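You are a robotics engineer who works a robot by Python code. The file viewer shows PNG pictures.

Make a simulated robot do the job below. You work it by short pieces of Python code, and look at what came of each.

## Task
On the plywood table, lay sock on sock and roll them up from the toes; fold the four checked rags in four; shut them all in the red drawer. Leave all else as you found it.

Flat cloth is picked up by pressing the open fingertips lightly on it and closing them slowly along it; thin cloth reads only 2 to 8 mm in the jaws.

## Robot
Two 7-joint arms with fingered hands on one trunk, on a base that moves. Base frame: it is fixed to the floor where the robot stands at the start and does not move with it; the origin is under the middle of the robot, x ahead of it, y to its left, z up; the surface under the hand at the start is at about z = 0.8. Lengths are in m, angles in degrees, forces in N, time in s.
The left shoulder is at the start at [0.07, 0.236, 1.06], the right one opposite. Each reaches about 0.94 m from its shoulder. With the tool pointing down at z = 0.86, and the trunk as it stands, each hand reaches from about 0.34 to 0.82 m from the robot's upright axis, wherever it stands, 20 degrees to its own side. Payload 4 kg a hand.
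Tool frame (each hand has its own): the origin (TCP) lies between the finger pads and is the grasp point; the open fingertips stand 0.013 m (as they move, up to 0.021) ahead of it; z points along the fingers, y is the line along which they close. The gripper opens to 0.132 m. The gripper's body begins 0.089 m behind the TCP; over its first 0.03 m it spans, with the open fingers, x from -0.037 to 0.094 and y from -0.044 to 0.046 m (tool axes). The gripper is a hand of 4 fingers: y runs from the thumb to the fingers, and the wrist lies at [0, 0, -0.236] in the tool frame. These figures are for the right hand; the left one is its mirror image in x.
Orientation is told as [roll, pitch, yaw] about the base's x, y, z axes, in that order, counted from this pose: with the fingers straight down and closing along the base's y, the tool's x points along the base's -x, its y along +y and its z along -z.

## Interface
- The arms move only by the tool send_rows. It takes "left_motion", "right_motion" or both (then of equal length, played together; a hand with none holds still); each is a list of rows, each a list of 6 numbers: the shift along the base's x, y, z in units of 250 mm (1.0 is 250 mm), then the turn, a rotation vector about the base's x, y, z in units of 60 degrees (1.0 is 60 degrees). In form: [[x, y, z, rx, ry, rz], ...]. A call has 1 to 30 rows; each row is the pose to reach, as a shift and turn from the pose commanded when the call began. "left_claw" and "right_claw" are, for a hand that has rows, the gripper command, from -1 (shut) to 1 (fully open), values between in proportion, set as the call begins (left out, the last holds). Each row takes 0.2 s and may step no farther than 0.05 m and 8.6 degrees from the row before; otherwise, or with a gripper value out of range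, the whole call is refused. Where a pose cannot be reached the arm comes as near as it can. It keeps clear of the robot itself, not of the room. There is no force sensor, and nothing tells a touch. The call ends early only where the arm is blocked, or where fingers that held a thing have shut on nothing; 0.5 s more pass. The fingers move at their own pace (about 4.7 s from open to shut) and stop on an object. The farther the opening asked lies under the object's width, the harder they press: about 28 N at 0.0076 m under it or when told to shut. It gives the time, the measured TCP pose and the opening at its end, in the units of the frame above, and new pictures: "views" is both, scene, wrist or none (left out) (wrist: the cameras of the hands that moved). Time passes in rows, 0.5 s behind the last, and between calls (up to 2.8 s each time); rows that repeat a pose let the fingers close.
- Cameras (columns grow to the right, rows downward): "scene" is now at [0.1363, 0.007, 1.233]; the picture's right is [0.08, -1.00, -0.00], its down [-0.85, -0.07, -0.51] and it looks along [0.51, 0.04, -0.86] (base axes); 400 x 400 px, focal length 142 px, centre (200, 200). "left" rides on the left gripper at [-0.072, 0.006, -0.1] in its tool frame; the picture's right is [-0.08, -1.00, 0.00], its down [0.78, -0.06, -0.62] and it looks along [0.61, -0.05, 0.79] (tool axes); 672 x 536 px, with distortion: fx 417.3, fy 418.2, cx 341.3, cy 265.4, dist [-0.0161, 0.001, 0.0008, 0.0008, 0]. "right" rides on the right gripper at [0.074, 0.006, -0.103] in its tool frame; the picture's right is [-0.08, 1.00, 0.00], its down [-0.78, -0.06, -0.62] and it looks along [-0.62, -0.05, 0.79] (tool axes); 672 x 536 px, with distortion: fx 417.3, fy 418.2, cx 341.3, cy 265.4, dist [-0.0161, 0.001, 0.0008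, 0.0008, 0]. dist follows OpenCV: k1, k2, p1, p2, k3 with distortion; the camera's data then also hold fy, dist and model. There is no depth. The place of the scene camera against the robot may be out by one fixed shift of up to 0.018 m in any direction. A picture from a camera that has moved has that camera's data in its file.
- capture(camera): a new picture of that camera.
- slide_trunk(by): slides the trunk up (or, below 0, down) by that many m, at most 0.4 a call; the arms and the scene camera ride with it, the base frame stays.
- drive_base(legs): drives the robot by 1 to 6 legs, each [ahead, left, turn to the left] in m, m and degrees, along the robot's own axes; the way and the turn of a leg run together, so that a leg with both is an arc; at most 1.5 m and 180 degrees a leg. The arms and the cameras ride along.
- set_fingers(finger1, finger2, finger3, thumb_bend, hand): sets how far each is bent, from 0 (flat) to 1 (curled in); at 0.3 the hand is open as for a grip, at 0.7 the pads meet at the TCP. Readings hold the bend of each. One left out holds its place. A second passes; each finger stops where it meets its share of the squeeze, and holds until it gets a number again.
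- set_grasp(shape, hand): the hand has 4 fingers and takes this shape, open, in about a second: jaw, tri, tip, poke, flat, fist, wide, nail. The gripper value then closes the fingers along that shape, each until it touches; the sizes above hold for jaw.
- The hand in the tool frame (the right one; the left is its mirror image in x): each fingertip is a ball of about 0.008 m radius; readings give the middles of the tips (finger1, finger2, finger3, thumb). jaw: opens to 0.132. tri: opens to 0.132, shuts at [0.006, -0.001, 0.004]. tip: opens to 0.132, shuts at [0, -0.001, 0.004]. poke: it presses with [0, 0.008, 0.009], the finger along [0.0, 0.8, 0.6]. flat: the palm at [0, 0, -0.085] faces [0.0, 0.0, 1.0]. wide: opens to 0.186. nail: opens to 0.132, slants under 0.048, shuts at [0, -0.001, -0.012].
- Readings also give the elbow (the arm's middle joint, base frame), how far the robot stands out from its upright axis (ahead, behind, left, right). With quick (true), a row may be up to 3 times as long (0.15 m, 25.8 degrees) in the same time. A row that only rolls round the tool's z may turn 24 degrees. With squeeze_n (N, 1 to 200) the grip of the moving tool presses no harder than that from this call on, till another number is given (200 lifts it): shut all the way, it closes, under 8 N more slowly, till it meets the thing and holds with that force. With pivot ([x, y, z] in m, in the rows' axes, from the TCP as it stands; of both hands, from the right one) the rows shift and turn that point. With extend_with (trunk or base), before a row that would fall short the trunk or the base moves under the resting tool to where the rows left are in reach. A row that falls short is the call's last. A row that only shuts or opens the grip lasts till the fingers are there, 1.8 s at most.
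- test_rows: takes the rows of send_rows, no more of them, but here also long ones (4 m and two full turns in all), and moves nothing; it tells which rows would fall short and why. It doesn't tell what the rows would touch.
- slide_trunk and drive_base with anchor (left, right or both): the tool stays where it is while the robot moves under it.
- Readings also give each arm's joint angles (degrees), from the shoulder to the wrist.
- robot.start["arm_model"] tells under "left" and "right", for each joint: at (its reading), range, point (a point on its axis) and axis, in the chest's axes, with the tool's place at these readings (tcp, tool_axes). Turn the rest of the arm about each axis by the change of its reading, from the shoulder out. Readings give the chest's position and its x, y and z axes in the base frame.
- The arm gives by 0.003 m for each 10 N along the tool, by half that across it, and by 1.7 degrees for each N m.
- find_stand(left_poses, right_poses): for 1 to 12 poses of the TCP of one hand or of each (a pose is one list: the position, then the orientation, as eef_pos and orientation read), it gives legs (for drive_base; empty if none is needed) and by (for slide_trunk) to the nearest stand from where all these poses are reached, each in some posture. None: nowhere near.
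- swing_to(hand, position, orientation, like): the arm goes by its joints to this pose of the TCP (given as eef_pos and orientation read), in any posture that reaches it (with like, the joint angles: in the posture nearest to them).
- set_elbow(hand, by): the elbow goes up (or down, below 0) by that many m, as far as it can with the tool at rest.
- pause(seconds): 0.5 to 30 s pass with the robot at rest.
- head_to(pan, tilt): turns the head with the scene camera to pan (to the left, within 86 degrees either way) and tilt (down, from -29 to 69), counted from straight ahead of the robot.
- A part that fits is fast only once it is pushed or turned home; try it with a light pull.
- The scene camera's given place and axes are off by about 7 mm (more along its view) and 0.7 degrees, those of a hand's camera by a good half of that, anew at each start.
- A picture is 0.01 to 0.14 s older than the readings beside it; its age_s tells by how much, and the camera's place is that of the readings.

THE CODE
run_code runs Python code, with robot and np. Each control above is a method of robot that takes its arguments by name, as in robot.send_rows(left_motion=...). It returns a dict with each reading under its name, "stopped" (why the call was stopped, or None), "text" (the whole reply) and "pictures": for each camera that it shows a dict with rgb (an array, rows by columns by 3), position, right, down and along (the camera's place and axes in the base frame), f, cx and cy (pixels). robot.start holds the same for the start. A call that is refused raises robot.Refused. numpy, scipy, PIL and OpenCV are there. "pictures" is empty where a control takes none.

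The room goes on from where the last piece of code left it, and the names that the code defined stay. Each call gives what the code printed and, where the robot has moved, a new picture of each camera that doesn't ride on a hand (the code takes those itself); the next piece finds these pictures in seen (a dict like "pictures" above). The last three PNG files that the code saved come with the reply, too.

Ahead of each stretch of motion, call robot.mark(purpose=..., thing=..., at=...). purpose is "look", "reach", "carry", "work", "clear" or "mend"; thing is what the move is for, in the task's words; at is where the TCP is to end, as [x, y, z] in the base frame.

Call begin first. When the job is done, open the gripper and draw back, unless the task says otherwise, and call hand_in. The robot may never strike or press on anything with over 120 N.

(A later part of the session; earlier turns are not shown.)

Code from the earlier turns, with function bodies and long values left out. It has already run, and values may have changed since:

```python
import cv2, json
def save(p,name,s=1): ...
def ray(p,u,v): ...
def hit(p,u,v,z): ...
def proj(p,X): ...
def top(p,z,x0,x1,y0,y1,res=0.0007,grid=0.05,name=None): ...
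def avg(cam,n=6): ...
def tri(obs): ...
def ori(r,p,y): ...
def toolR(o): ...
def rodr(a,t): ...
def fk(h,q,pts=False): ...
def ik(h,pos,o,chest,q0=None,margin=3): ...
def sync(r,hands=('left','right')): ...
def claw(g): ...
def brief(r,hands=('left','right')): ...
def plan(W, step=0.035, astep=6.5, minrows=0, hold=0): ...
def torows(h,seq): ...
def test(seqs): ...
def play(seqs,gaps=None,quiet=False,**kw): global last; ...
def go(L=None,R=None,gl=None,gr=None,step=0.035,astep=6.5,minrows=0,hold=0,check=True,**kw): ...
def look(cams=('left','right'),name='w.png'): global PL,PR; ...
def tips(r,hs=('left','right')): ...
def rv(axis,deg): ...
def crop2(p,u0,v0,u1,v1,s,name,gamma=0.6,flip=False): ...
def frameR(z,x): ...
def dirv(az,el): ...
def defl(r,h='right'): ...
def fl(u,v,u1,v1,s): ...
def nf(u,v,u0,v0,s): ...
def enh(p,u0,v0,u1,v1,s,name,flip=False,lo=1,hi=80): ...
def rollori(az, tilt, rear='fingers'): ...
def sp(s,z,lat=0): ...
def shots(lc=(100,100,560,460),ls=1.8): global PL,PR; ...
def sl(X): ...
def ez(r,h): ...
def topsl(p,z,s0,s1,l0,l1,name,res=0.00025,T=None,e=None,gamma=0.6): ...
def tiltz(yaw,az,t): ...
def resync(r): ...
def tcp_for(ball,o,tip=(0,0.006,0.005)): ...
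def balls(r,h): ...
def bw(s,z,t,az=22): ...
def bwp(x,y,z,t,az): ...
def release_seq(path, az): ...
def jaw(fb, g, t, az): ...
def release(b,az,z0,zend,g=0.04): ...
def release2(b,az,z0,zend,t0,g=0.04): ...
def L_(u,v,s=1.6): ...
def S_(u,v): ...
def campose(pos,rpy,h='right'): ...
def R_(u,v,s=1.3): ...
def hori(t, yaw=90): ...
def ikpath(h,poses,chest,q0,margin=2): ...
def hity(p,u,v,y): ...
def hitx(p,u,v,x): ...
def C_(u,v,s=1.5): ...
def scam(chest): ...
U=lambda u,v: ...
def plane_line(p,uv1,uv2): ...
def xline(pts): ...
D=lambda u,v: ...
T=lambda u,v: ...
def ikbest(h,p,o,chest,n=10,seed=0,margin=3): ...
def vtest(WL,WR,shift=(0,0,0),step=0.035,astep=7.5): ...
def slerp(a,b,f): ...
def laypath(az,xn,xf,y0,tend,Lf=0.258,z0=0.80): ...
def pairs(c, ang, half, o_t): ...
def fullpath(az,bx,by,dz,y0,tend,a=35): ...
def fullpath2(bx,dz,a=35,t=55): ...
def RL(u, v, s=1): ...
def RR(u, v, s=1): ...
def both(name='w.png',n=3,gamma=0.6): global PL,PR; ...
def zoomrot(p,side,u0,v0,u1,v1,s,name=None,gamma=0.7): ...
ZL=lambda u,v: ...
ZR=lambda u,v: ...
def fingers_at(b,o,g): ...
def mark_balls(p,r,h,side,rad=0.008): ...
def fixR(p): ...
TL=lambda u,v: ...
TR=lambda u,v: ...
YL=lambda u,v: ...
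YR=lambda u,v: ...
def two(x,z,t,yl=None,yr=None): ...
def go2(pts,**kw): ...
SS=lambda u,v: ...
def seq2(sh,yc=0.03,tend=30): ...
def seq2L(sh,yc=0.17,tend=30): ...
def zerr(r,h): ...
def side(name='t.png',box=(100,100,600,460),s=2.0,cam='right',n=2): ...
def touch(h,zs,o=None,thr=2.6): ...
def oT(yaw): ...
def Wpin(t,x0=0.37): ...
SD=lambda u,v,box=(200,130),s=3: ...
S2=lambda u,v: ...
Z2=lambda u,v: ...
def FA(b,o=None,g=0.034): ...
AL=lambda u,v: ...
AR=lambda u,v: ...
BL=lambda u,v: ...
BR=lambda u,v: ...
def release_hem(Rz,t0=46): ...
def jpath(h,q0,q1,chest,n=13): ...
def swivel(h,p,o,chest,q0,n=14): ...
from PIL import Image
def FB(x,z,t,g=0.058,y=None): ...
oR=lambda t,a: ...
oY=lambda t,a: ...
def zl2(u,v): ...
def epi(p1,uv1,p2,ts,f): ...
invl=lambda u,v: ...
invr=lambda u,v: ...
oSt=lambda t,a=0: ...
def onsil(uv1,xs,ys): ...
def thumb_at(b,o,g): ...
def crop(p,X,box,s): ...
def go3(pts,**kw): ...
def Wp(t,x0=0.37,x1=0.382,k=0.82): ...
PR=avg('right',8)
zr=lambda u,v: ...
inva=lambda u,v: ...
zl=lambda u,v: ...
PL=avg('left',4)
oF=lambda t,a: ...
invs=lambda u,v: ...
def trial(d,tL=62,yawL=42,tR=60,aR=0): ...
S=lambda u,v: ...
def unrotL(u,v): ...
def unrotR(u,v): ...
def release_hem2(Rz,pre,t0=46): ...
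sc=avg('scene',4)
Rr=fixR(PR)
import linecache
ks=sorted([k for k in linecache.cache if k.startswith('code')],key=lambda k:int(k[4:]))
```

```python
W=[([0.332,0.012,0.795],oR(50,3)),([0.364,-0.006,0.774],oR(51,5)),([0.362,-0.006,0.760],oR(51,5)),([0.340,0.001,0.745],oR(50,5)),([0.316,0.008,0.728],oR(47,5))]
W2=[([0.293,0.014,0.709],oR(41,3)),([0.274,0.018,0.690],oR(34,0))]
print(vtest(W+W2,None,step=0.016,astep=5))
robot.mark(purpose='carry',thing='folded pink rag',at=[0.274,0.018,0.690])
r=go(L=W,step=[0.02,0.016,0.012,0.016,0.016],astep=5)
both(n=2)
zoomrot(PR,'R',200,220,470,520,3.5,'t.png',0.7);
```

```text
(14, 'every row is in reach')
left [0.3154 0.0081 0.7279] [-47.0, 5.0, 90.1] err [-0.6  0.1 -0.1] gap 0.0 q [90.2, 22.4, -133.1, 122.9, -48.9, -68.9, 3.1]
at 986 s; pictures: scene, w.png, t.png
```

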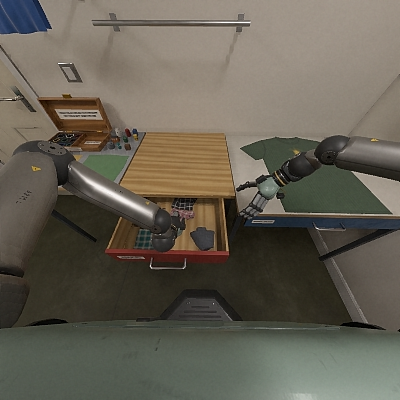

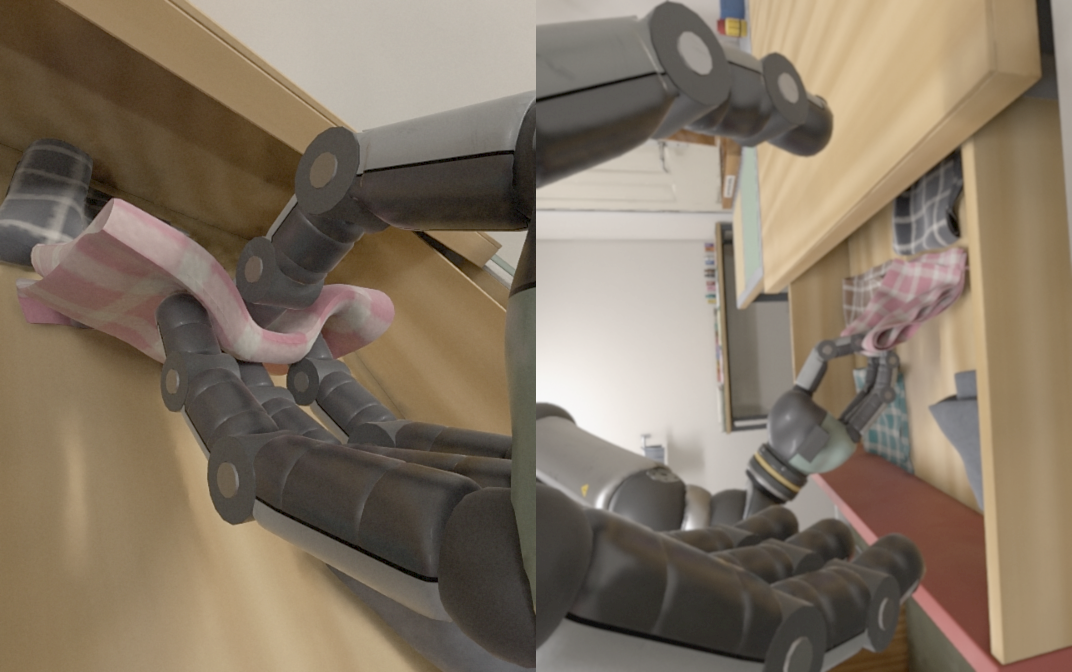

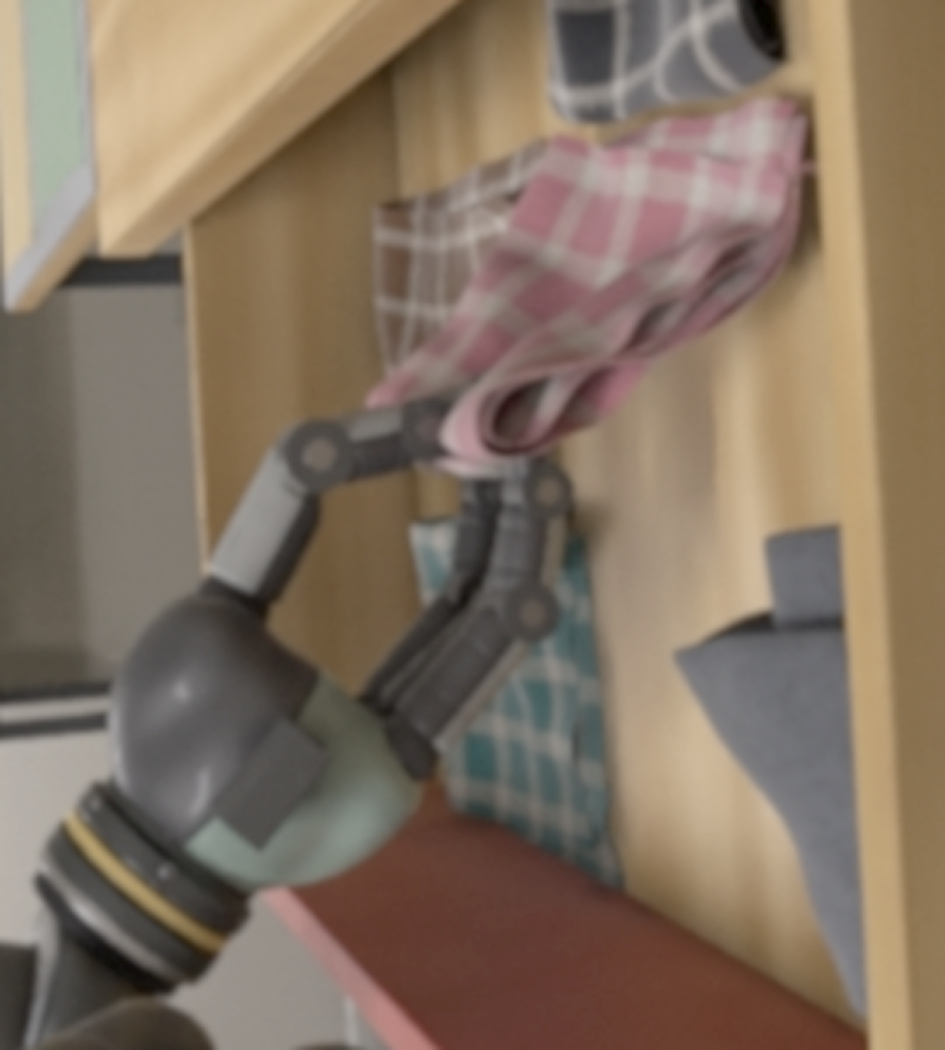

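```python
PL=avg('left',6)
zoomrot(PL,'L',0,190,190,370,5,'t.png',0.55);
```

```text
at 986 s; pictures: t.png
```

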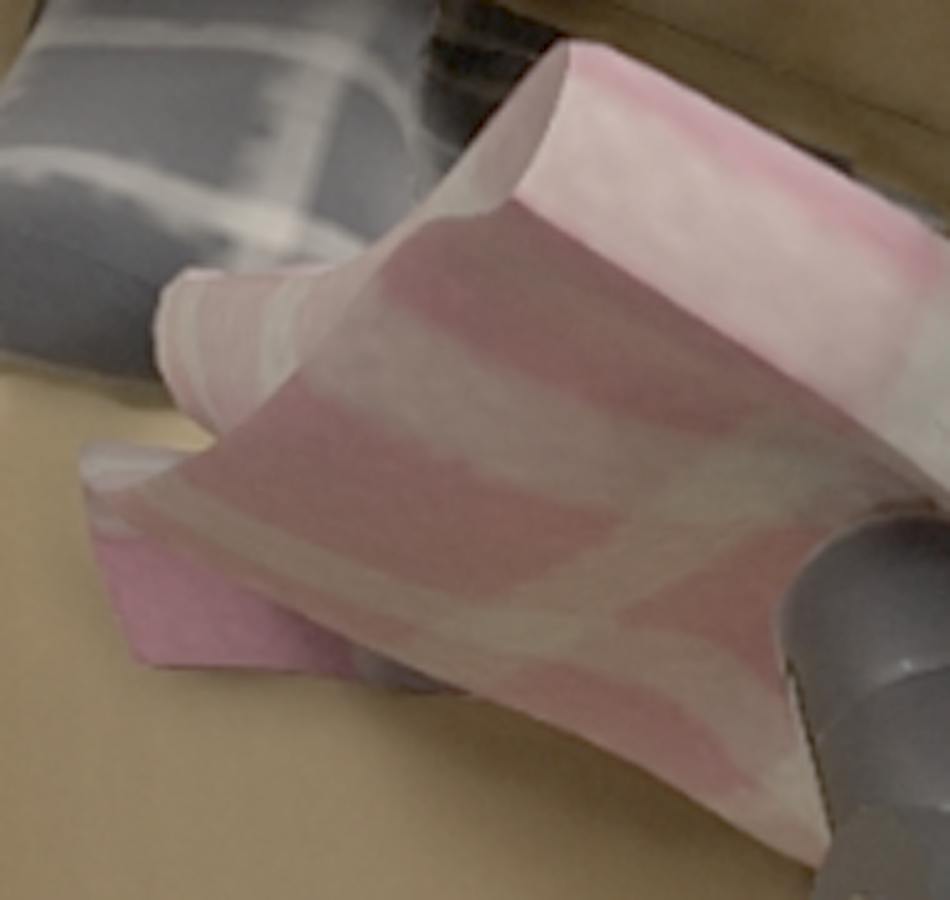

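```python
for u,v in [(140,665),(100,535),(85,460),(450,692),(355,675)]:
    print((u,v),[np.round(hit(PL,*unrotL(u/5,190+v/5),z),3) for z in (0.656,0.665)])
print(PL['position'])
PR=avg('right',6); Rr=fixR(PR)
zoomrot(PR,'R',380,230,460,320,10,'t.png',0.6);
```

```text
(140, 665) [array([0.388, 0.046, 0.656]), array([0.378, 0.048, 0.665])]
(100, 535) [array([0.405, 0.048, 0.656]), array([0.393, 0.051, 0.665])]
(85, 460) [array([0.416, 0.049, 0.656]), array([0.403, 0.051, 0.665])]
(450, 692) [array([0.39 , 0.019, 0.656]), array([0.38 , 0.024, 0.665])]
(355, 675) [array([0.391, 0.028, 0.656]), array([0.38 , 0.032, 0.665])]
[0.2385 0.086  0.7857]
at 986 s; pictures: t.png
```

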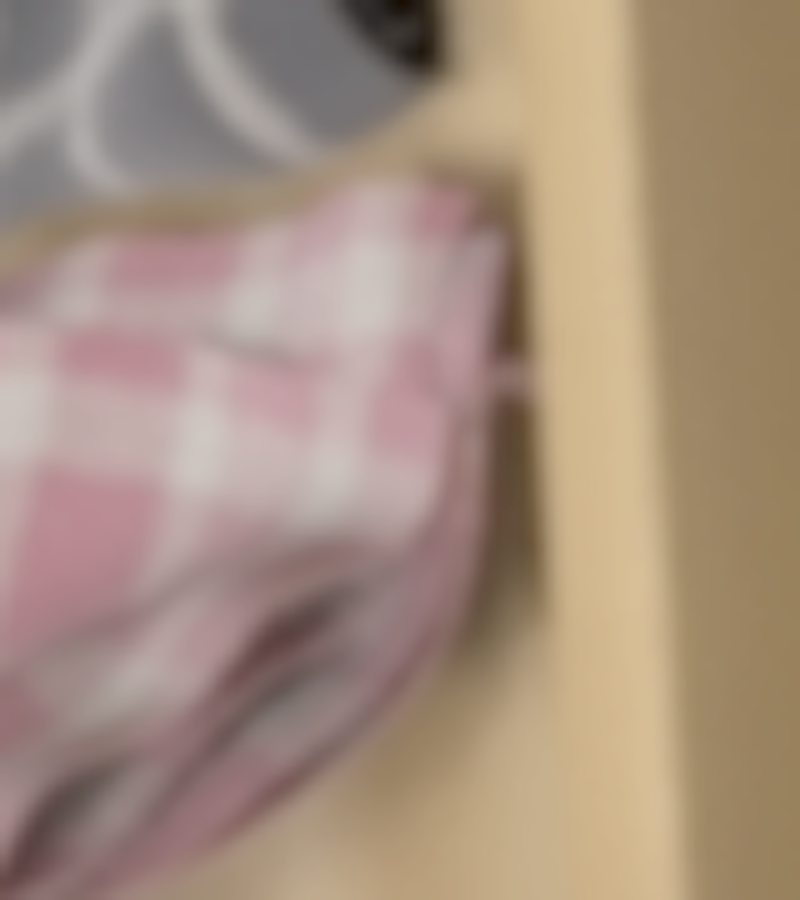

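```python
robot.mark(purpose='carry',thing='folded pink rag',at=[0.270,0.018,0.690])
r=go(L=[([0.293,0.013,0.728],oR(44,4)),([0.280,0.016,0.718],oR(40,3))],step=0.012,astep=5)
both(n=3)
a=zoomrot(PL,'L',0,170,240,410,3.5,None,0.55); b=zoomrot(PR,'R',260,220,500,460,3.5,None,0.7)
Image.fromarray(np.hstack([a,b])).save('t.png')
```

```text
left [0.2802 0.016  0.7184] [-40.2, 3.3, 90.3] err [0.2 0.  0.4] gap 0.0 q [86.3, 25.2, -126.7, 125.7, -61.3, -64.6, 8.2]
at 988 s; pictures: scene, w.png, t.png
```

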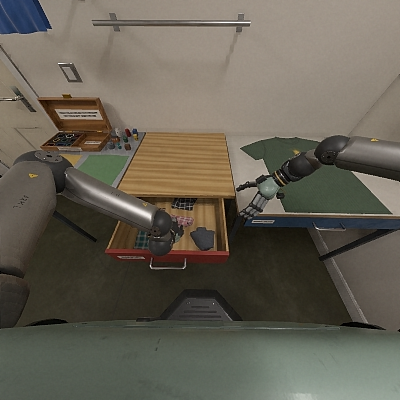

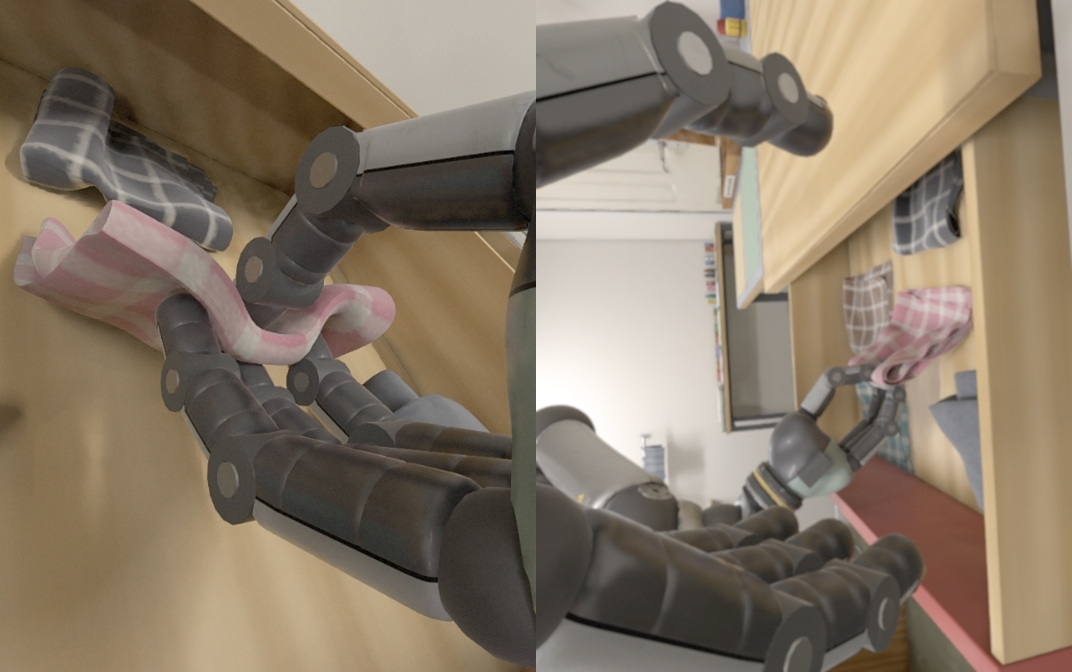

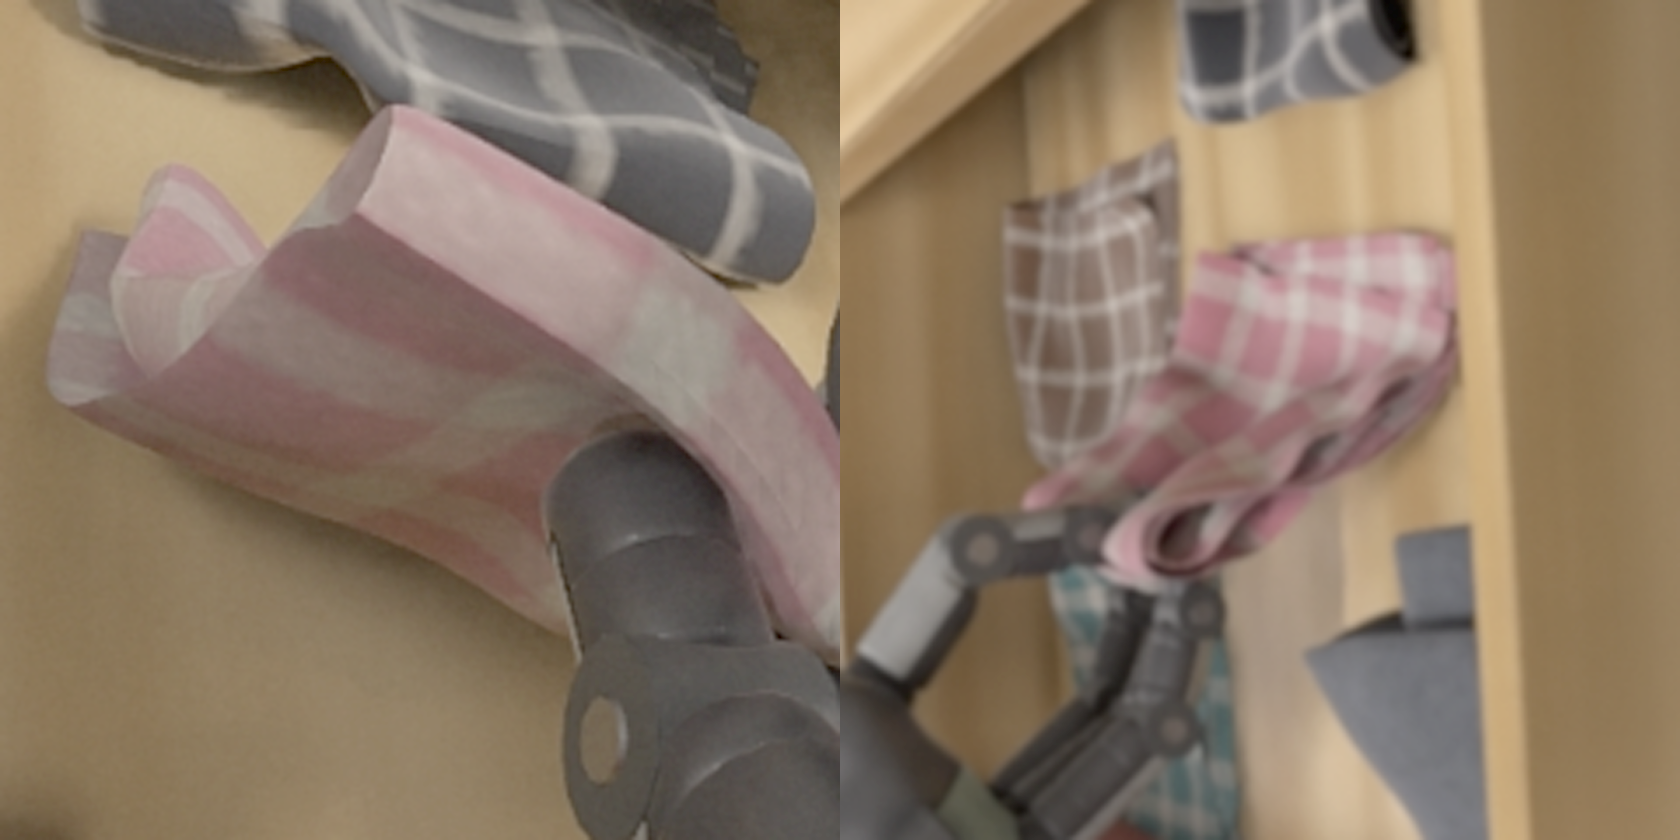

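```python
r=go(L=[([0.272,0.018,0.703],oR(36,2)),([0.268,0.020,0.688],oR(33,0))],step=0.011,astep=5)
both(n=3)
print(balls(r,'left'))
a=zoomrot(PL,'L',0,130,280,410,3,None,0.55); b=zoomrot(PR,'R',260,220,500,460,3.5,None,0.7)
Image.fromarray(np.hstack([a,b])).save('t.png')
sc=avg('scene',4)
Image.fromarray(cv2.resize(sc['rgb'][180:270,120:240],None,fx=8,fy=8,interpolation=cv2.INTER_CUBIC)).save('s.png')
```

```text
left [0.2679 0.02   0.6885] [-32.9, 0.0, 90.1] err [-0.1  0.   0.5] gap 0.0 q [85.1, 24.3, -126.5, 122.1, -60.7, -56.3, 4.6]
[[ 0.2722  0.0422  0.688 ]
 [ 0.2649  0.0198  0.6773]
 [ 0.2728 -0.0034  0.6874]
 [ 0.2769  0.0202  0.6892]]
at 989 s; pictures: scene, w.png, t.png, s.png
```

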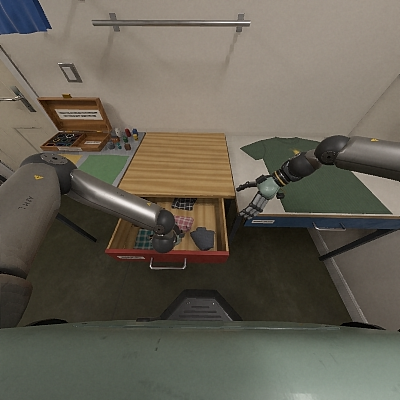

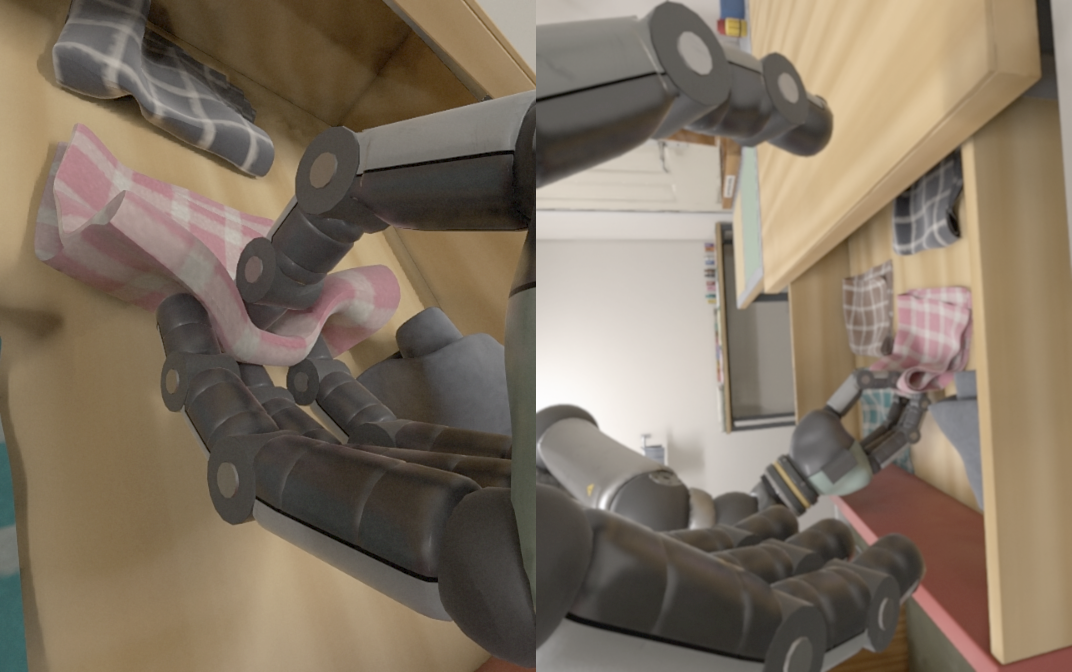

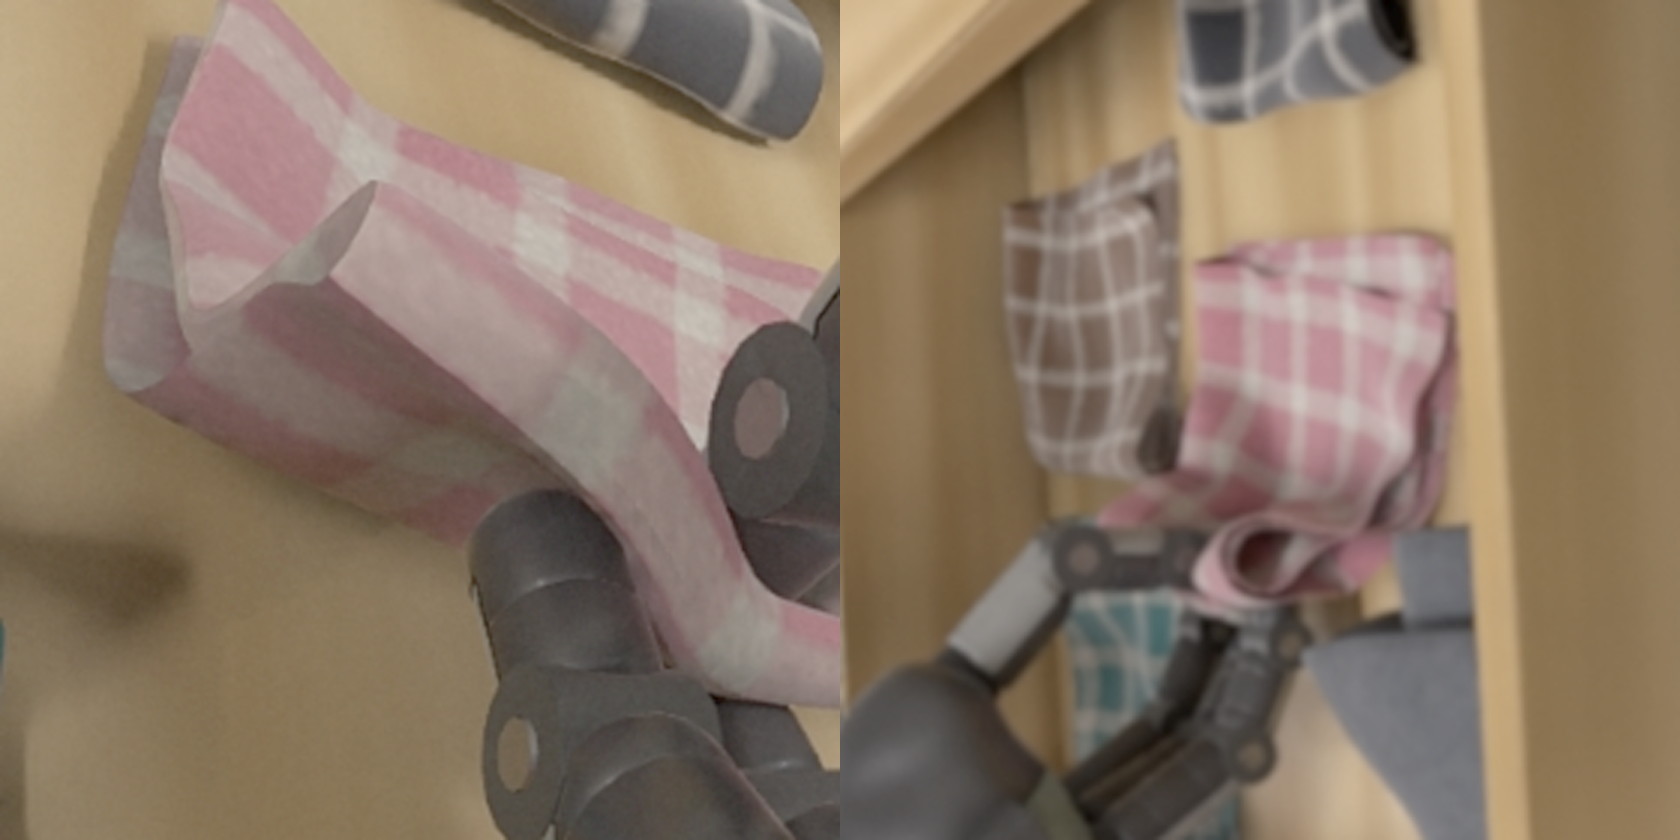

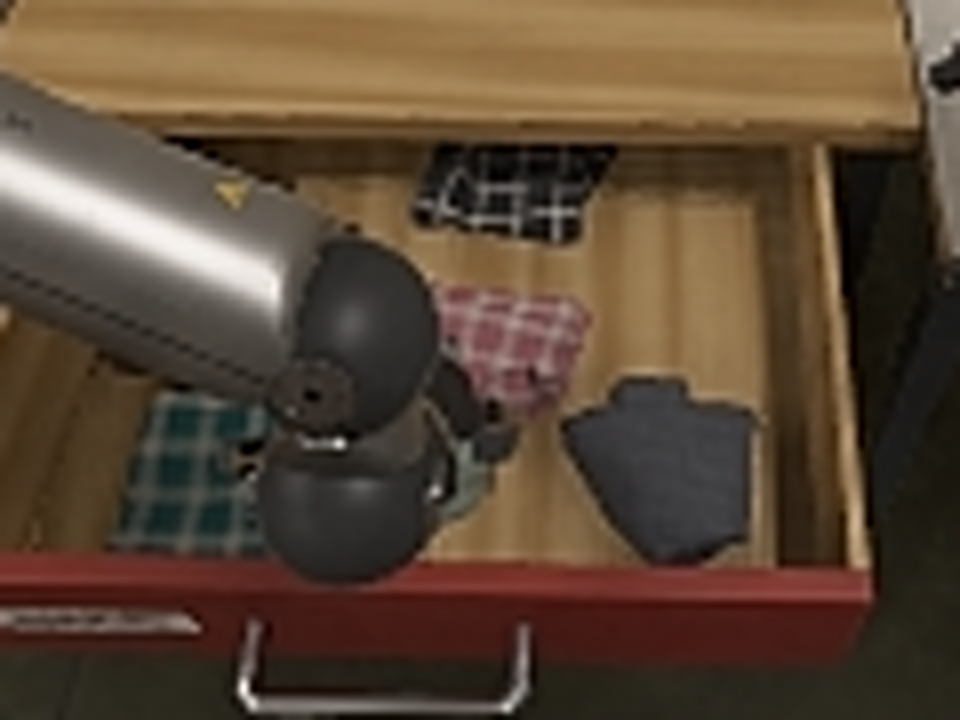

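```python
prof=[(0.263,0.674,33,0.005),(0.261,0.672,33,0.010),(0.259,0.6705,32,0.016),(0.255,0.670,31,0.021),(0.250,0.670,29,0.026),(0.244,0.670,27,0.026),(0.237,0.670,24,0.026),(0.230,0.671,21,0.026),(0.223,0.675,18,0.026),(0.219,0.686,17,0.026),(0.218,0.704,17,0.026),(0.218,0.725,17,0.026)]
seq={'left':[fingers_at([x,0.02,z],hori(t),g) for x,z,t,g in prof]}
print(test(seq))
robot.mark(purpose='clear',thing='folded pink rag',at=seq['left'][-1][0].round(3).tolist())
r=play(seq,{'left':0.026})
```

```text
every row is in reach
left [0.2367 0.0201 0.7368] [-16.8, 0.0, 90.1] err [0.1 0.1 0.9] gap 0.0266 q [94.0, 27.8, -119.6, 127.2, -67.1, -30.3, 6.5]
at 992 s; pictures: scene
```

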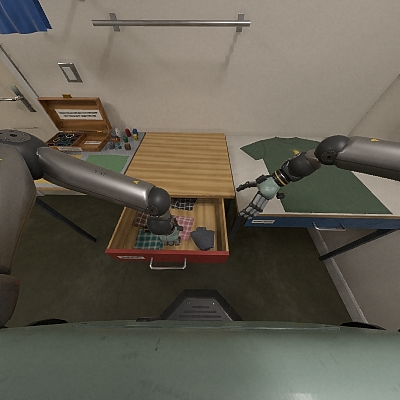

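```python
both(n=4)
a=zoomrot(PL,'L',0,0,400,400,2.3,None,0.55); b=zoomrot(PR,'R',270,180,470,480,920/300,None,0.7)
Image.fromarray(np.hstack([a,b])).save('t.png')
sc=avg('scene',4)
Image.fromarray(cv2.resize(sc['rgb'][180:270,120:240],None,fx=8,fy=8,interpolation=cv2.INTER_CUBIC)).save('s.png')
```

```text
at 992 s; pictures: w.png, t.png, s.png
```

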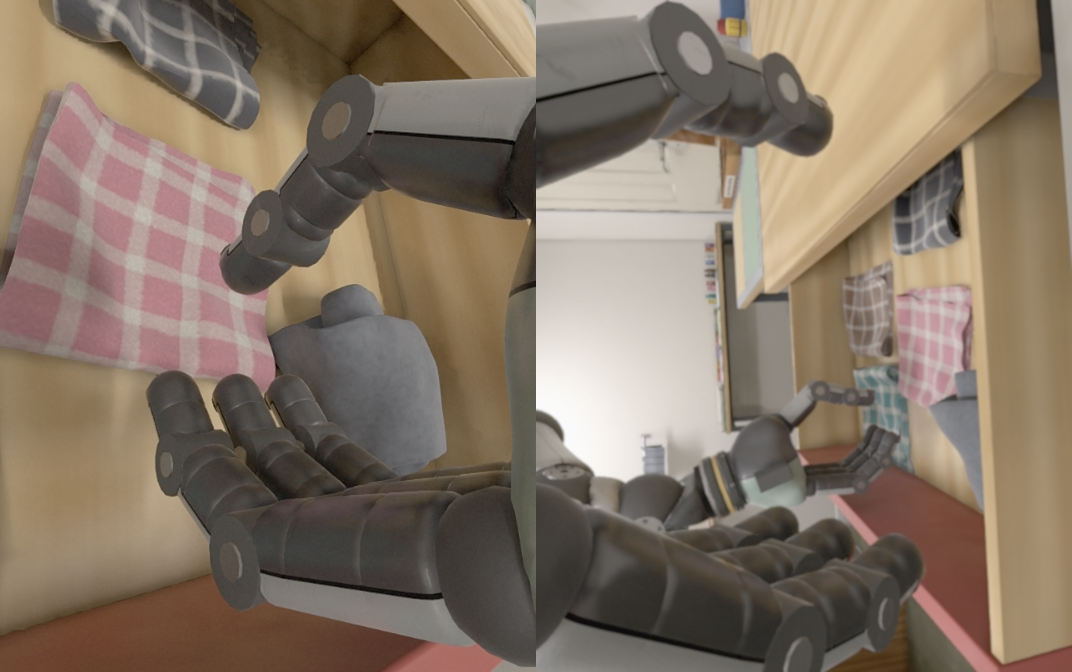

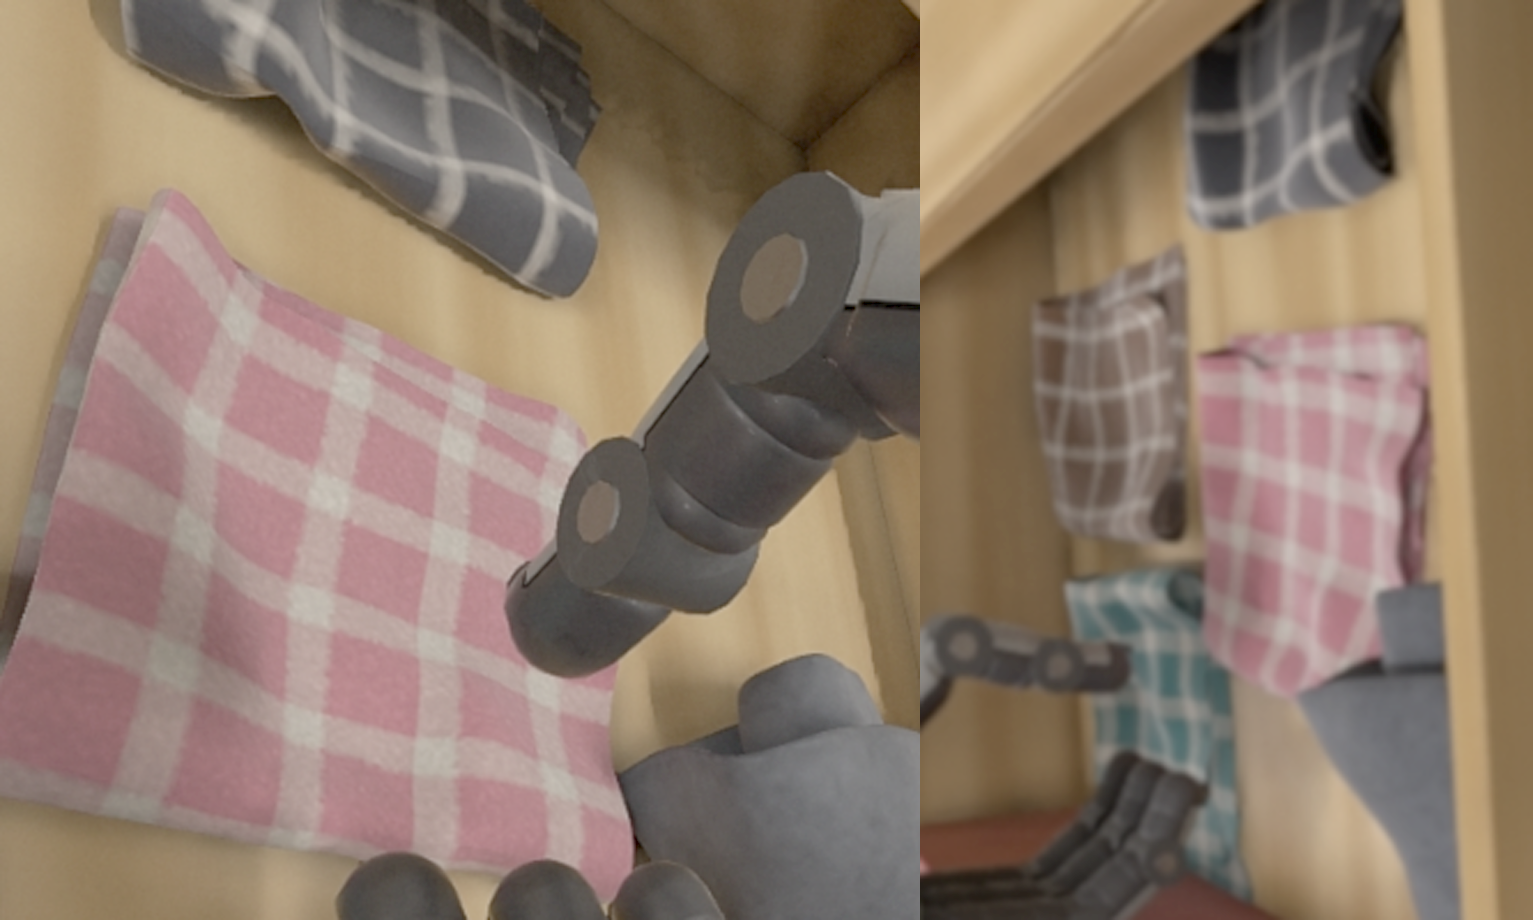

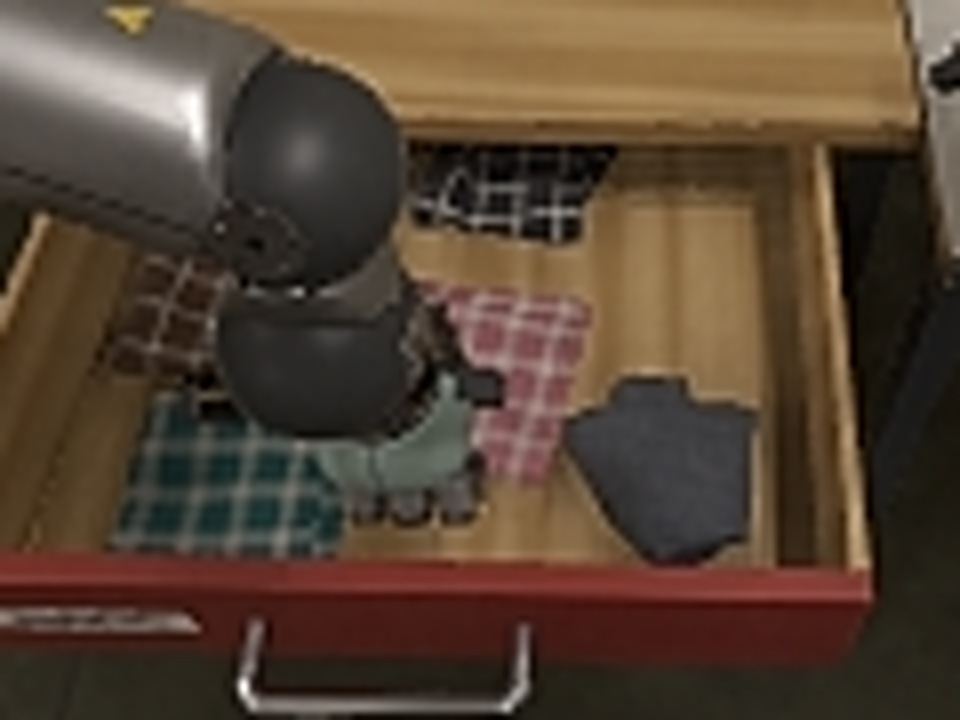

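```python
Rr=fixR(PR)
print('sock tip',tri([(PL,*unrotL(270,338)),(Rr,*unrotR(393.3,407.3))]))
print('core',tri([(PL,*unrotL(321,298)),(Rr,*unrotR(419.5,372.5))]))
for t0 in (40,45,50):
    W=[([0.205,0.022,0.795],hori(24)),([0.12,0.025,0.803],hori(36)),([0.062,0.028,0.765],hori(t0-2)),([0.07,0.03,0.722],hori(t0)),([0.095,0.03,0.703],hori(t0)),([0.25,0.03,0.703],hori(55)),([0.39,0.03,0.703],hori(58))]
    print(t0,vtest(W,None,step=0.03))
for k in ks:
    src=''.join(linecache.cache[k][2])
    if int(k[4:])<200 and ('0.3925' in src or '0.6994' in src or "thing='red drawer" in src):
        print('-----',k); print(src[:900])
```

```text
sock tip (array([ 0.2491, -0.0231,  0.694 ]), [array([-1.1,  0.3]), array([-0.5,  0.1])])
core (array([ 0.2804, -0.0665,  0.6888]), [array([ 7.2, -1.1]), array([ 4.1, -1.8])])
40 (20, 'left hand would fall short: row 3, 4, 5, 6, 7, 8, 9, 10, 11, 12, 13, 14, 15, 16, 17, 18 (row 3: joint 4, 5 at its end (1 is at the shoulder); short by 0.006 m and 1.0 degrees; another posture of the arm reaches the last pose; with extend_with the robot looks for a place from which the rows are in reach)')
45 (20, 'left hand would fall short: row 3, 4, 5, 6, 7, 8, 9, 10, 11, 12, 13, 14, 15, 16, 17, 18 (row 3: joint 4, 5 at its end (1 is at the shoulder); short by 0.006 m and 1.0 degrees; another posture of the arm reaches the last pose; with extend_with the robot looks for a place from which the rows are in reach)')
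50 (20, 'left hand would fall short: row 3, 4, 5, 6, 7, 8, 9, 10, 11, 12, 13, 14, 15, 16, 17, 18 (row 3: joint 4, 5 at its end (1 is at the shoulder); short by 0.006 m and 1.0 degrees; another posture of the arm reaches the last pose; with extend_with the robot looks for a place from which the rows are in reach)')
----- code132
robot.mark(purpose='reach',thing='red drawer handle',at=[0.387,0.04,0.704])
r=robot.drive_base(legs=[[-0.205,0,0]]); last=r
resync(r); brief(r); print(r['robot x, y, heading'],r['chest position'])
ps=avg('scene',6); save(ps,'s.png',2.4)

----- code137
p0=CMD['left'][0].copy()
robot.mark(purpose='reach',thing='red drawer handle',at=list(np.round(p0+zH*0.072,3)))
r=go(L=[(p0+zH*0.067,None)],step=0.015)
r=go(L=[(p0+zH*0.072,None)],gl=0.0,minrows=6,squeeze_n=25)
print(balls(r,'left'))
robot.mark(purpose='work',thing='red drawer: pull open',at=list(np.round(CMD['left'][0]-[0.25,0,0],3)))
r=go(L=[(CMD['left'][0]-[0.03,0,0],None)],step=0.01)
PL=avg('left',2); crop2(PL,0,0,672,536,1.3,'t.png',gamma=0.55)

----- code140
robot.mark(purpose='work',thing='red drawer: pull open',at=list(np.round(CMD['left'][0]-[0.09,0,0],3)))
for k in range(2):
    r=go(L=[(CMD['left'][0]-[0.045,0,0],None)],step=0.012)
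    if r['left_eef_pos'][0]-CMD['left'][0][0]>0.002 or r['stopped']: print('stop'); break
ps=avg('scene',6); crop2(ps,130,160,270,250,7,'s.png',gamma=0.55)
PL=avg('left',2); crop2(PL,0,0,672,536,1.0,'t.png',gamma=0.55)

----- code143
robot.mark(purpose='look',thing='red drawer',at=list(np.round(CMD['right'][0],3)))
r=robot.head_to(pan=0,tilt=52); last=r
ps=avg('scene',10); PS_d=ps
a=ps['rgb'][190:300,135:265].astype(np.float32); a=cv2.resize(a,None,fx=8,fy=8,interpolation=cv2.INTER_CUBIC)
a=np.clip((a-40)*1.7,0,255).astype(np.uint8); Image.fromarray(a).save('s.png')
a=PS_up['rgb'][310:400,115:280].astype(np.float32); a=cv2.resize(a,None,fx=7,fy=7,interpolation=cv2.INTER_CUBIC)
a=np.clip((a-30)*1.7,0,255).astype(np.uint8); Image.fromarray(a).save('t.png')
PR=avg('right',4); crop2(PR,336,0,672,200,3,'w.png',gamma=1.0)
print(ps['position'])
at 992 s; pictures: scene
```

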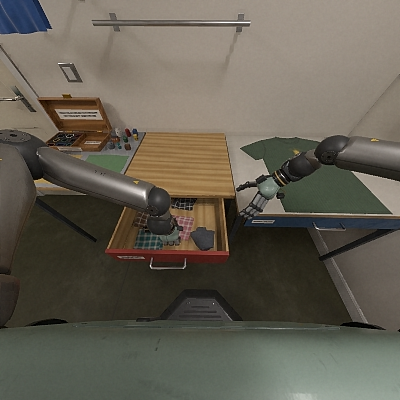

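```python
for dz in (0.08,0.12,0.16):
  for t0 in (40,48):
    W=[([0.13,0.025,0.815],hori(30)),([0.062,0.028,0.775],hori(t0-3)),([0.065,0.03,0.725],hori(t0)),([0.092,0.03,0.703],hori(t0)),([0.25,0.03,0.703],hori(55)),([0.39,0.03,0.703],hori(58)),([0.33,0.04,0.73],hori(50))]
    print(dz,t0,vtest(W,None,shift=(0,0,dz),step=0.03))
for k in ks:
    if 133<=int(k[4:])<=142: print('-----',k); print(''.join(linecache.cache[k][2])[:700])
```

```text
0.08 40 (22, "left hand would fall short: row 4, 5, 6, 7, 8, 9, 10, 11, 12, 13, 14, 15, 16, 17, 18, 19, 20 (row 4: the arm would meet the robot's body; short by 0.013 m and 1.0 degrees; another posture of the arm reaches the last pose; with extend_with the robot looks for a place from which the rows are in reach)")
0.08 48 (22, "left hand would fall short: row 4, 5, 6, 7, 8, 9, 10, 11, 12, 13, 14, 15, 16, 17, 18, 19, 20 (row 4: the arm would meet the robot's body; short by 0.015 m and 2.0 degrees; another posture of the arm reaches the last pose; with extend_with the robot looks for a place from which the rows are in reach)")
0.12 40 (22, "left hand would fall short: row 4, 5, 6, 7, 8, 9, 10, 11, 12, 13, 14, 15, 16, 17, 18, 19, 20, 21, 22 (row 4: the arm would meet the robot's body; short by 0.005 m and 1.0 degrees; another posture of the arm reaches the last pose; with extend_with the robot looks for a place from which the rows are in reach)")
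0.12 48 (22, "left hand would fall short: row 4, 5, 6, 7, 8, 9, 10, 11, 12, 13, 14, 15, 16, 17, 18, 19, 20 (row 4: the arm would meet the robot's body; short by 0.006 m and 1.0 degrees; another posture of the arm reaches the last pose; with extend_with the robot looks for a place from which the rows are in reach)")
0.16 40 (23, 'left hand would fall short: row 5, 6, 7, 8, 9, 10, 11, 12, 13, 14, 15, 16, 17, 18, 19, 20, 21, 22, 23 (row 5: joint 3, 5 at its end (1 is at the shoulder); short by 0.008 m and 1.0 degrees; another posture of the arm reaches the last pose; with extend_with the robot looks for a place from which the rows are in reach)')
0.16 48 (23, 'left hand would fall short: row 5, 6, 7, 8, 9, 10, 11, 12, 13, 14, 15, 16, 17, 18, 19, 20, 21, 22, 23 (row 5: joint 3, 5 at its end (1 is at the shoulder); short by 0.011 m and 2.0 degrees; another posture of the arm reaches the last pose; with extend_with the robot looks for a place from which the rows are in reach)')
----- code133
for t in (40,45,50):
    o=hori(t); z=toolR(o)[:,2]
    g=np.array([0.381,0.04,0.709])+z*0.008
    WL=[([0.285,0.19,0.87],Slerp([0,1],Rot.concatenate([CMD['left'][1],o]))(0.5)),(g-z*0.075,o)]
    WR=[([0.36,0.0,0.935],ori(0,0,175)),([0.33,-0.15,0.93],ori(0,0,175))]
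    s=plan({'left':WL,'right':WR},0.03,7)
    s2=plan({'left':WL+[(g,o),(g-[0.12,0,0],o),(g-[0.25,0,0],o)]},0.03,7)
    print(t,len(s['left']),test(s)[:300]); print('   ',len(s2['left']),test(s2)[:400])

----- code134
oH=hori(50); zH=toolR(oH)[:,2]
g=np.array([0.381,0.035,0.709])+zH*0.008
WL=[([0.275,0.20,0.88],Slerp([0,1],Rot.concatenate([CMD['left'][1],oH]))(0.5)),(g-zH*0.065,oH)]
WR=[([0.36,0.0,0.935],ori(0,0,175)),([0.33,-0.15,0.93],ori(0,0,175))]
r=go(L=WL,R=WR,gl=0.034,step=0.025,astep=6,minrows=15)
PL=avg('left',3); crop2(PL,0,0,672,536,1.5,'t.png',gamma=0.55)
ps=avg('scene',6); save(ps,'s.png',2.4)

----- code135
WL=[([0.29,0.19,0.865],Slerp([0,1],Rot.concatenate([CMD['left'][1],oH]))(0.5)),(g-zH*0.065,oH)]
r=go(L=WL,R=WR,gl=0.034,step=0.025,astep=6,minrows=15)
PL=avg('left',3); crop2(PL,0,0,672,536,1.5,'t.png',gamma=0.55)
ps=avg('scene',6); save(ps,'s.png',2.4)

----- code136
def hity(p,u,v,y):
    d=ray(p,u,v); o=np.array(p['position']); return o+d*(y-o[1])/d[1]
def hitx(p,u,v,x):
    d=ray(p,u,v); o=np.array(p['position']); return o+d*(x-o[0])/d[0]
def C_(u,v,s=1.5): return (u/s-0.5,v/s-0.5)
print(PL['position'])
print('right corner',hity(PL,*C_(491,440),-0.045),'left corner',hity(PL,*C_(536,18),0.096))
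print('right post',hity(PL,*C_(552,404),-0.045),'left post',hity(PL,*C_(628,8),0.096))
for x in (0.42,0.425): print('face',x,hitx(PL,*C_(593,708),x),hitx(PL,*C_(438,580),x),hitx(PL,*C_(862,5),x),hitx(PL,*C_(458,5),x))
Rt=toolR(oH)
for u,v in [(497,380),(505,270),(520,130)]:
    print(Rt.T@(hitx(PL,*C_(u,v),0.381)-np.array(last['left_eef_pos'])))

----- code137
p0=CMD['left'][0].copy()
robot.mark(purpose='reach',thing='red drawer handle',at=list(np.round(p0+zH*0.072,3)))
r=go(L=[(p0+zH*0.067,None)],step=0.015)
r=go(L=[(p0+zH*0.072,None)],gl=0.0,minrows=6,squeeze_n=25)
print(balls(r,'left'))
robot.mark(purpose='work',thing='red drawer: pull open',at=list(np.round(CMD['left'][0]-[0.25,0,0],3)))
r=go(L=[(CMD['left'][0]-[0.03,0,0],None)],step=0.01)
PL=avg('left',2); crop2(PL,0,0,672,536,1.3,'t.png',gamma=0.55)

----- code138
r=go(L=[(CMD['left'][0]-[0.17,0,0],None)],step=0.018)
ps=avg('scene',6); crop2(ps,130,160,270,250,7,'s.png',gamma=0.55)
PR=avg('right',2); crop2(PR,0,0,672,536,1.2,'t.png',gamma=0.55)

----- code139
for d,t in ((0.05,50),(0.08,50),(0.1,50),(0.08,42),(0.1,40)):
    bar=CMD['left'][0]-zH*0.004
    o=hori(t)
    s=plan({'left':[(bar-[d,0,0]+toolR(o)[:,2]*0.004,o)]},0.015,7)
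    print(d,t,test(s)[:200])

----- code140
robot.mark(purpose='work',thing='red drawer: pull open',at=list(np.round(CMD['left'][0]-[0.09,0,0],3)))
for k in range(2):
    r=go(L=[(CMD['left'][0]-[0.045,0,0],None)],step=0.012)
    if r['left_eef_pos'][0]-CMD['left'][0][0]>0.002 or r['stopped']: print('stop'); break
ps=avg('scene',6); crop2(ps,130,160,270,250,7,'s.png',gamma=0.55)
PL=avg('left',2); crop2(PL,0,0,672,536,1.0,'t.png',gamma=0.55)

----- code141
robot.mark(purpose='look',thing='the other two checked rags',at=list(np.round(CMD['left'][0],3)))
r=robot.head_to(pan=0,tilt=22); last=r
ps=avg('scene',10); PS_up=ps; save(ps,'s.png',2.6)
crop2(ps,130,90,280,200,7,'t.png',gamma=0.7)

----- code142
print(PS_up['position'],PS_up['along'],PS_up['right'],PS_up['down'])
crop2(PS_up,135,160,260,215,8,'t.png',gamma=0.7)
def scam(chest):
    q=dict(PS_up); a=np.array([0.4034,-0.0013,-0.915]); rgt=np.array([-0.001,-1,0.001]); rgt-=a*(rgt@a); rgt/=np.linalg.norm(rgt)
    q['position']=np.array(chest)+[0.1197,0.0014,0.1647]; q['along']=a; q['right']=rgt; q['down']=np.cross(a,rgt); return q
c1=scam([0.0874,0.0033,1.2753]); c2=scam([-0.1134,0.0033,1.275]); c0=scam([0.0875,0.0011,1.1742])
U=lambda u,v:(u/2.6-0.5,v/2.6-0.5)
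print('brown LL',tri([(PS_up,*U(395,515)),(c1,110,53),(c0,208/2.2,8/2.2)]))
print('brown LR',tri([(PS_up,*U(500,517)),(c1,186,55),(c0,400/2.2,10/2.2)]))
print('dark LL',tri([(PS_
at 992 s; pictures: scene
```

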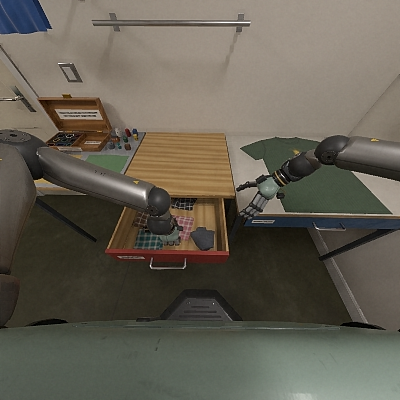

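```python
def Wd(y,t0):
    o=hori(t0); z=toolR(o)[:,2]; bar=np.array([0.0985,y,0.7028])
    return [([0.125,y,0.82],hori(30)),([0.088,y,0.785],hori(t0-8)),(bar-z*0.028,o),(bar+z*0.004,o),(bar+[0.145,0,0]+toolR(hori(50))[:,2]*0.004,hori(50)),(bar+[0.29,0,0]+toolR(hori(50))[:,2]*0.004,hori(50)),([0.33,y,0.75],hori(48))]
for dz in (0.10,0.12,0.14):
  for y in (0.035,0.06):
    for t0 in (42,50):
      print(dz,y,t0,vtest(Wd(y,t0),None,shift=(0,0,dz),step=0.03)[1][:190])
```

```text
0.1 0.035 42 left hand would fall short: row 4, 5, 6, 7, 8, 9, 10, 11, 12, 13, 14, 15, 16, 17, 18 (row 4: the arm would meet the robot's body; short by 0.012 m and 1.0 degrees; another posture of the arm
0.1 0.035 50 left hand would fall short: row 4, 5, 6, 7, 8, 9, 10, 11, 12, 13, 14, 15, 16, 17 (row 4: the arm would meet the robot's body; short by 0.008 m and 1.0 degrees; another posture of the arm rea
0.1 0.06 42 left hand would fall short: row 4, 5, 6, 7, 8, 9, 10, 11, 12, 13, 14, 15, 16, 17, 18, 19, 20, 21, 22 (row 4: joint 4, 5 at its end (1 is at the shoulder); short by 0.009 m and 1.0 degrees; a
0.1 0.06 50 left hand would fall short: row 4, 5, 6, 7, 8, 9, 10, 11, 12, 13, 14, 15, 16, 17, 18, 19, 20 (row 4: joint 4, 5 at its end (1 is at the shoulder); short by 0.009 m and 1.0 degrees; another p
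0.12 0.035 42 left hand would fall short: row 4, 5, 6, 7, 8, 9, 10, 11, 12, 13, 14, 15, 16, 17, 18, 19, 20, 21 (row 4: the arm would meet the robot's body; short by 0.003 m and 0.0 degrees; another postur
0.12 0.035 50 left hand would fall short: row 4, 5, 6, 7, 8, 9, 10, 11, 12, 13, 14, 15, 16, 17 (row 4: the arm would meet the robot's body; short by 0.003 m and 0.0 degrees; another posture of the arm rea
0.12 0.06 42 left hand would fall short: row 5, 6, 7, 8, 9, 10, 11, 12, 13, 14, 15, 16, 17, 18, 19, 20, 21, 22 (row 5: joint 3, 5 at its end (1 is at the shoulder); short by 0.03 m and 3.0 degrees; anoth
0.12 0.06 50 left hand would fall short: row 5, 6, 7, 8, 9, 10, 11, 12, 13, 14, 15, 16, 17, 18, 19, 20, 21, 22 (row 5: joint 3, 5 at its end (1 is at the shoulder); short by 0.03 m and 6.0 degrees; anoth
0.14 0.035 42 left hand would fall short: row 5, 6, 7, 8, 9, 10, 11, 12, 13, 14, 15, 16, 17, 18, 19, 20, 21 (row 5: joint 3, 5 at its end (1 is at the shoulder); short by 0.025 m and 2.0 degrees; another 
0.14 0.035 50 left hand would fall short: row 5, 6, 7, 8, 9, 10, 11, 12, 13, 14, 15, 16, 17, 18, 19, 20, 21 (row 5: joint 3, 5 at its end (1 is at the shoulder); short by 0.027 m and 5.0 degrees; another 
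0.14 0.06 42 left hand would fall short: row 5, 6, 7, 8, 9, 10, 11, 12, 13, 14, 15, 16, 17, 18, 19, 20, 21, 22 (row 5: joint 3, 5 at its end (1 is at the shoulder); short by 0.021 m and 2.0 degrees; anot
0.14 0.06 50 left hand would fall short: row 5, 6, 7, 8, 9, 10, 11, 12, 13, 14, 15, 16, 17, 18, 19, 20, 21, 22 (row 5: joint 3, 5 at its end (1 is at the shoulder); short by 0.025 m and 5.0 degrees; anot
at 992 s; pictures: scene
```

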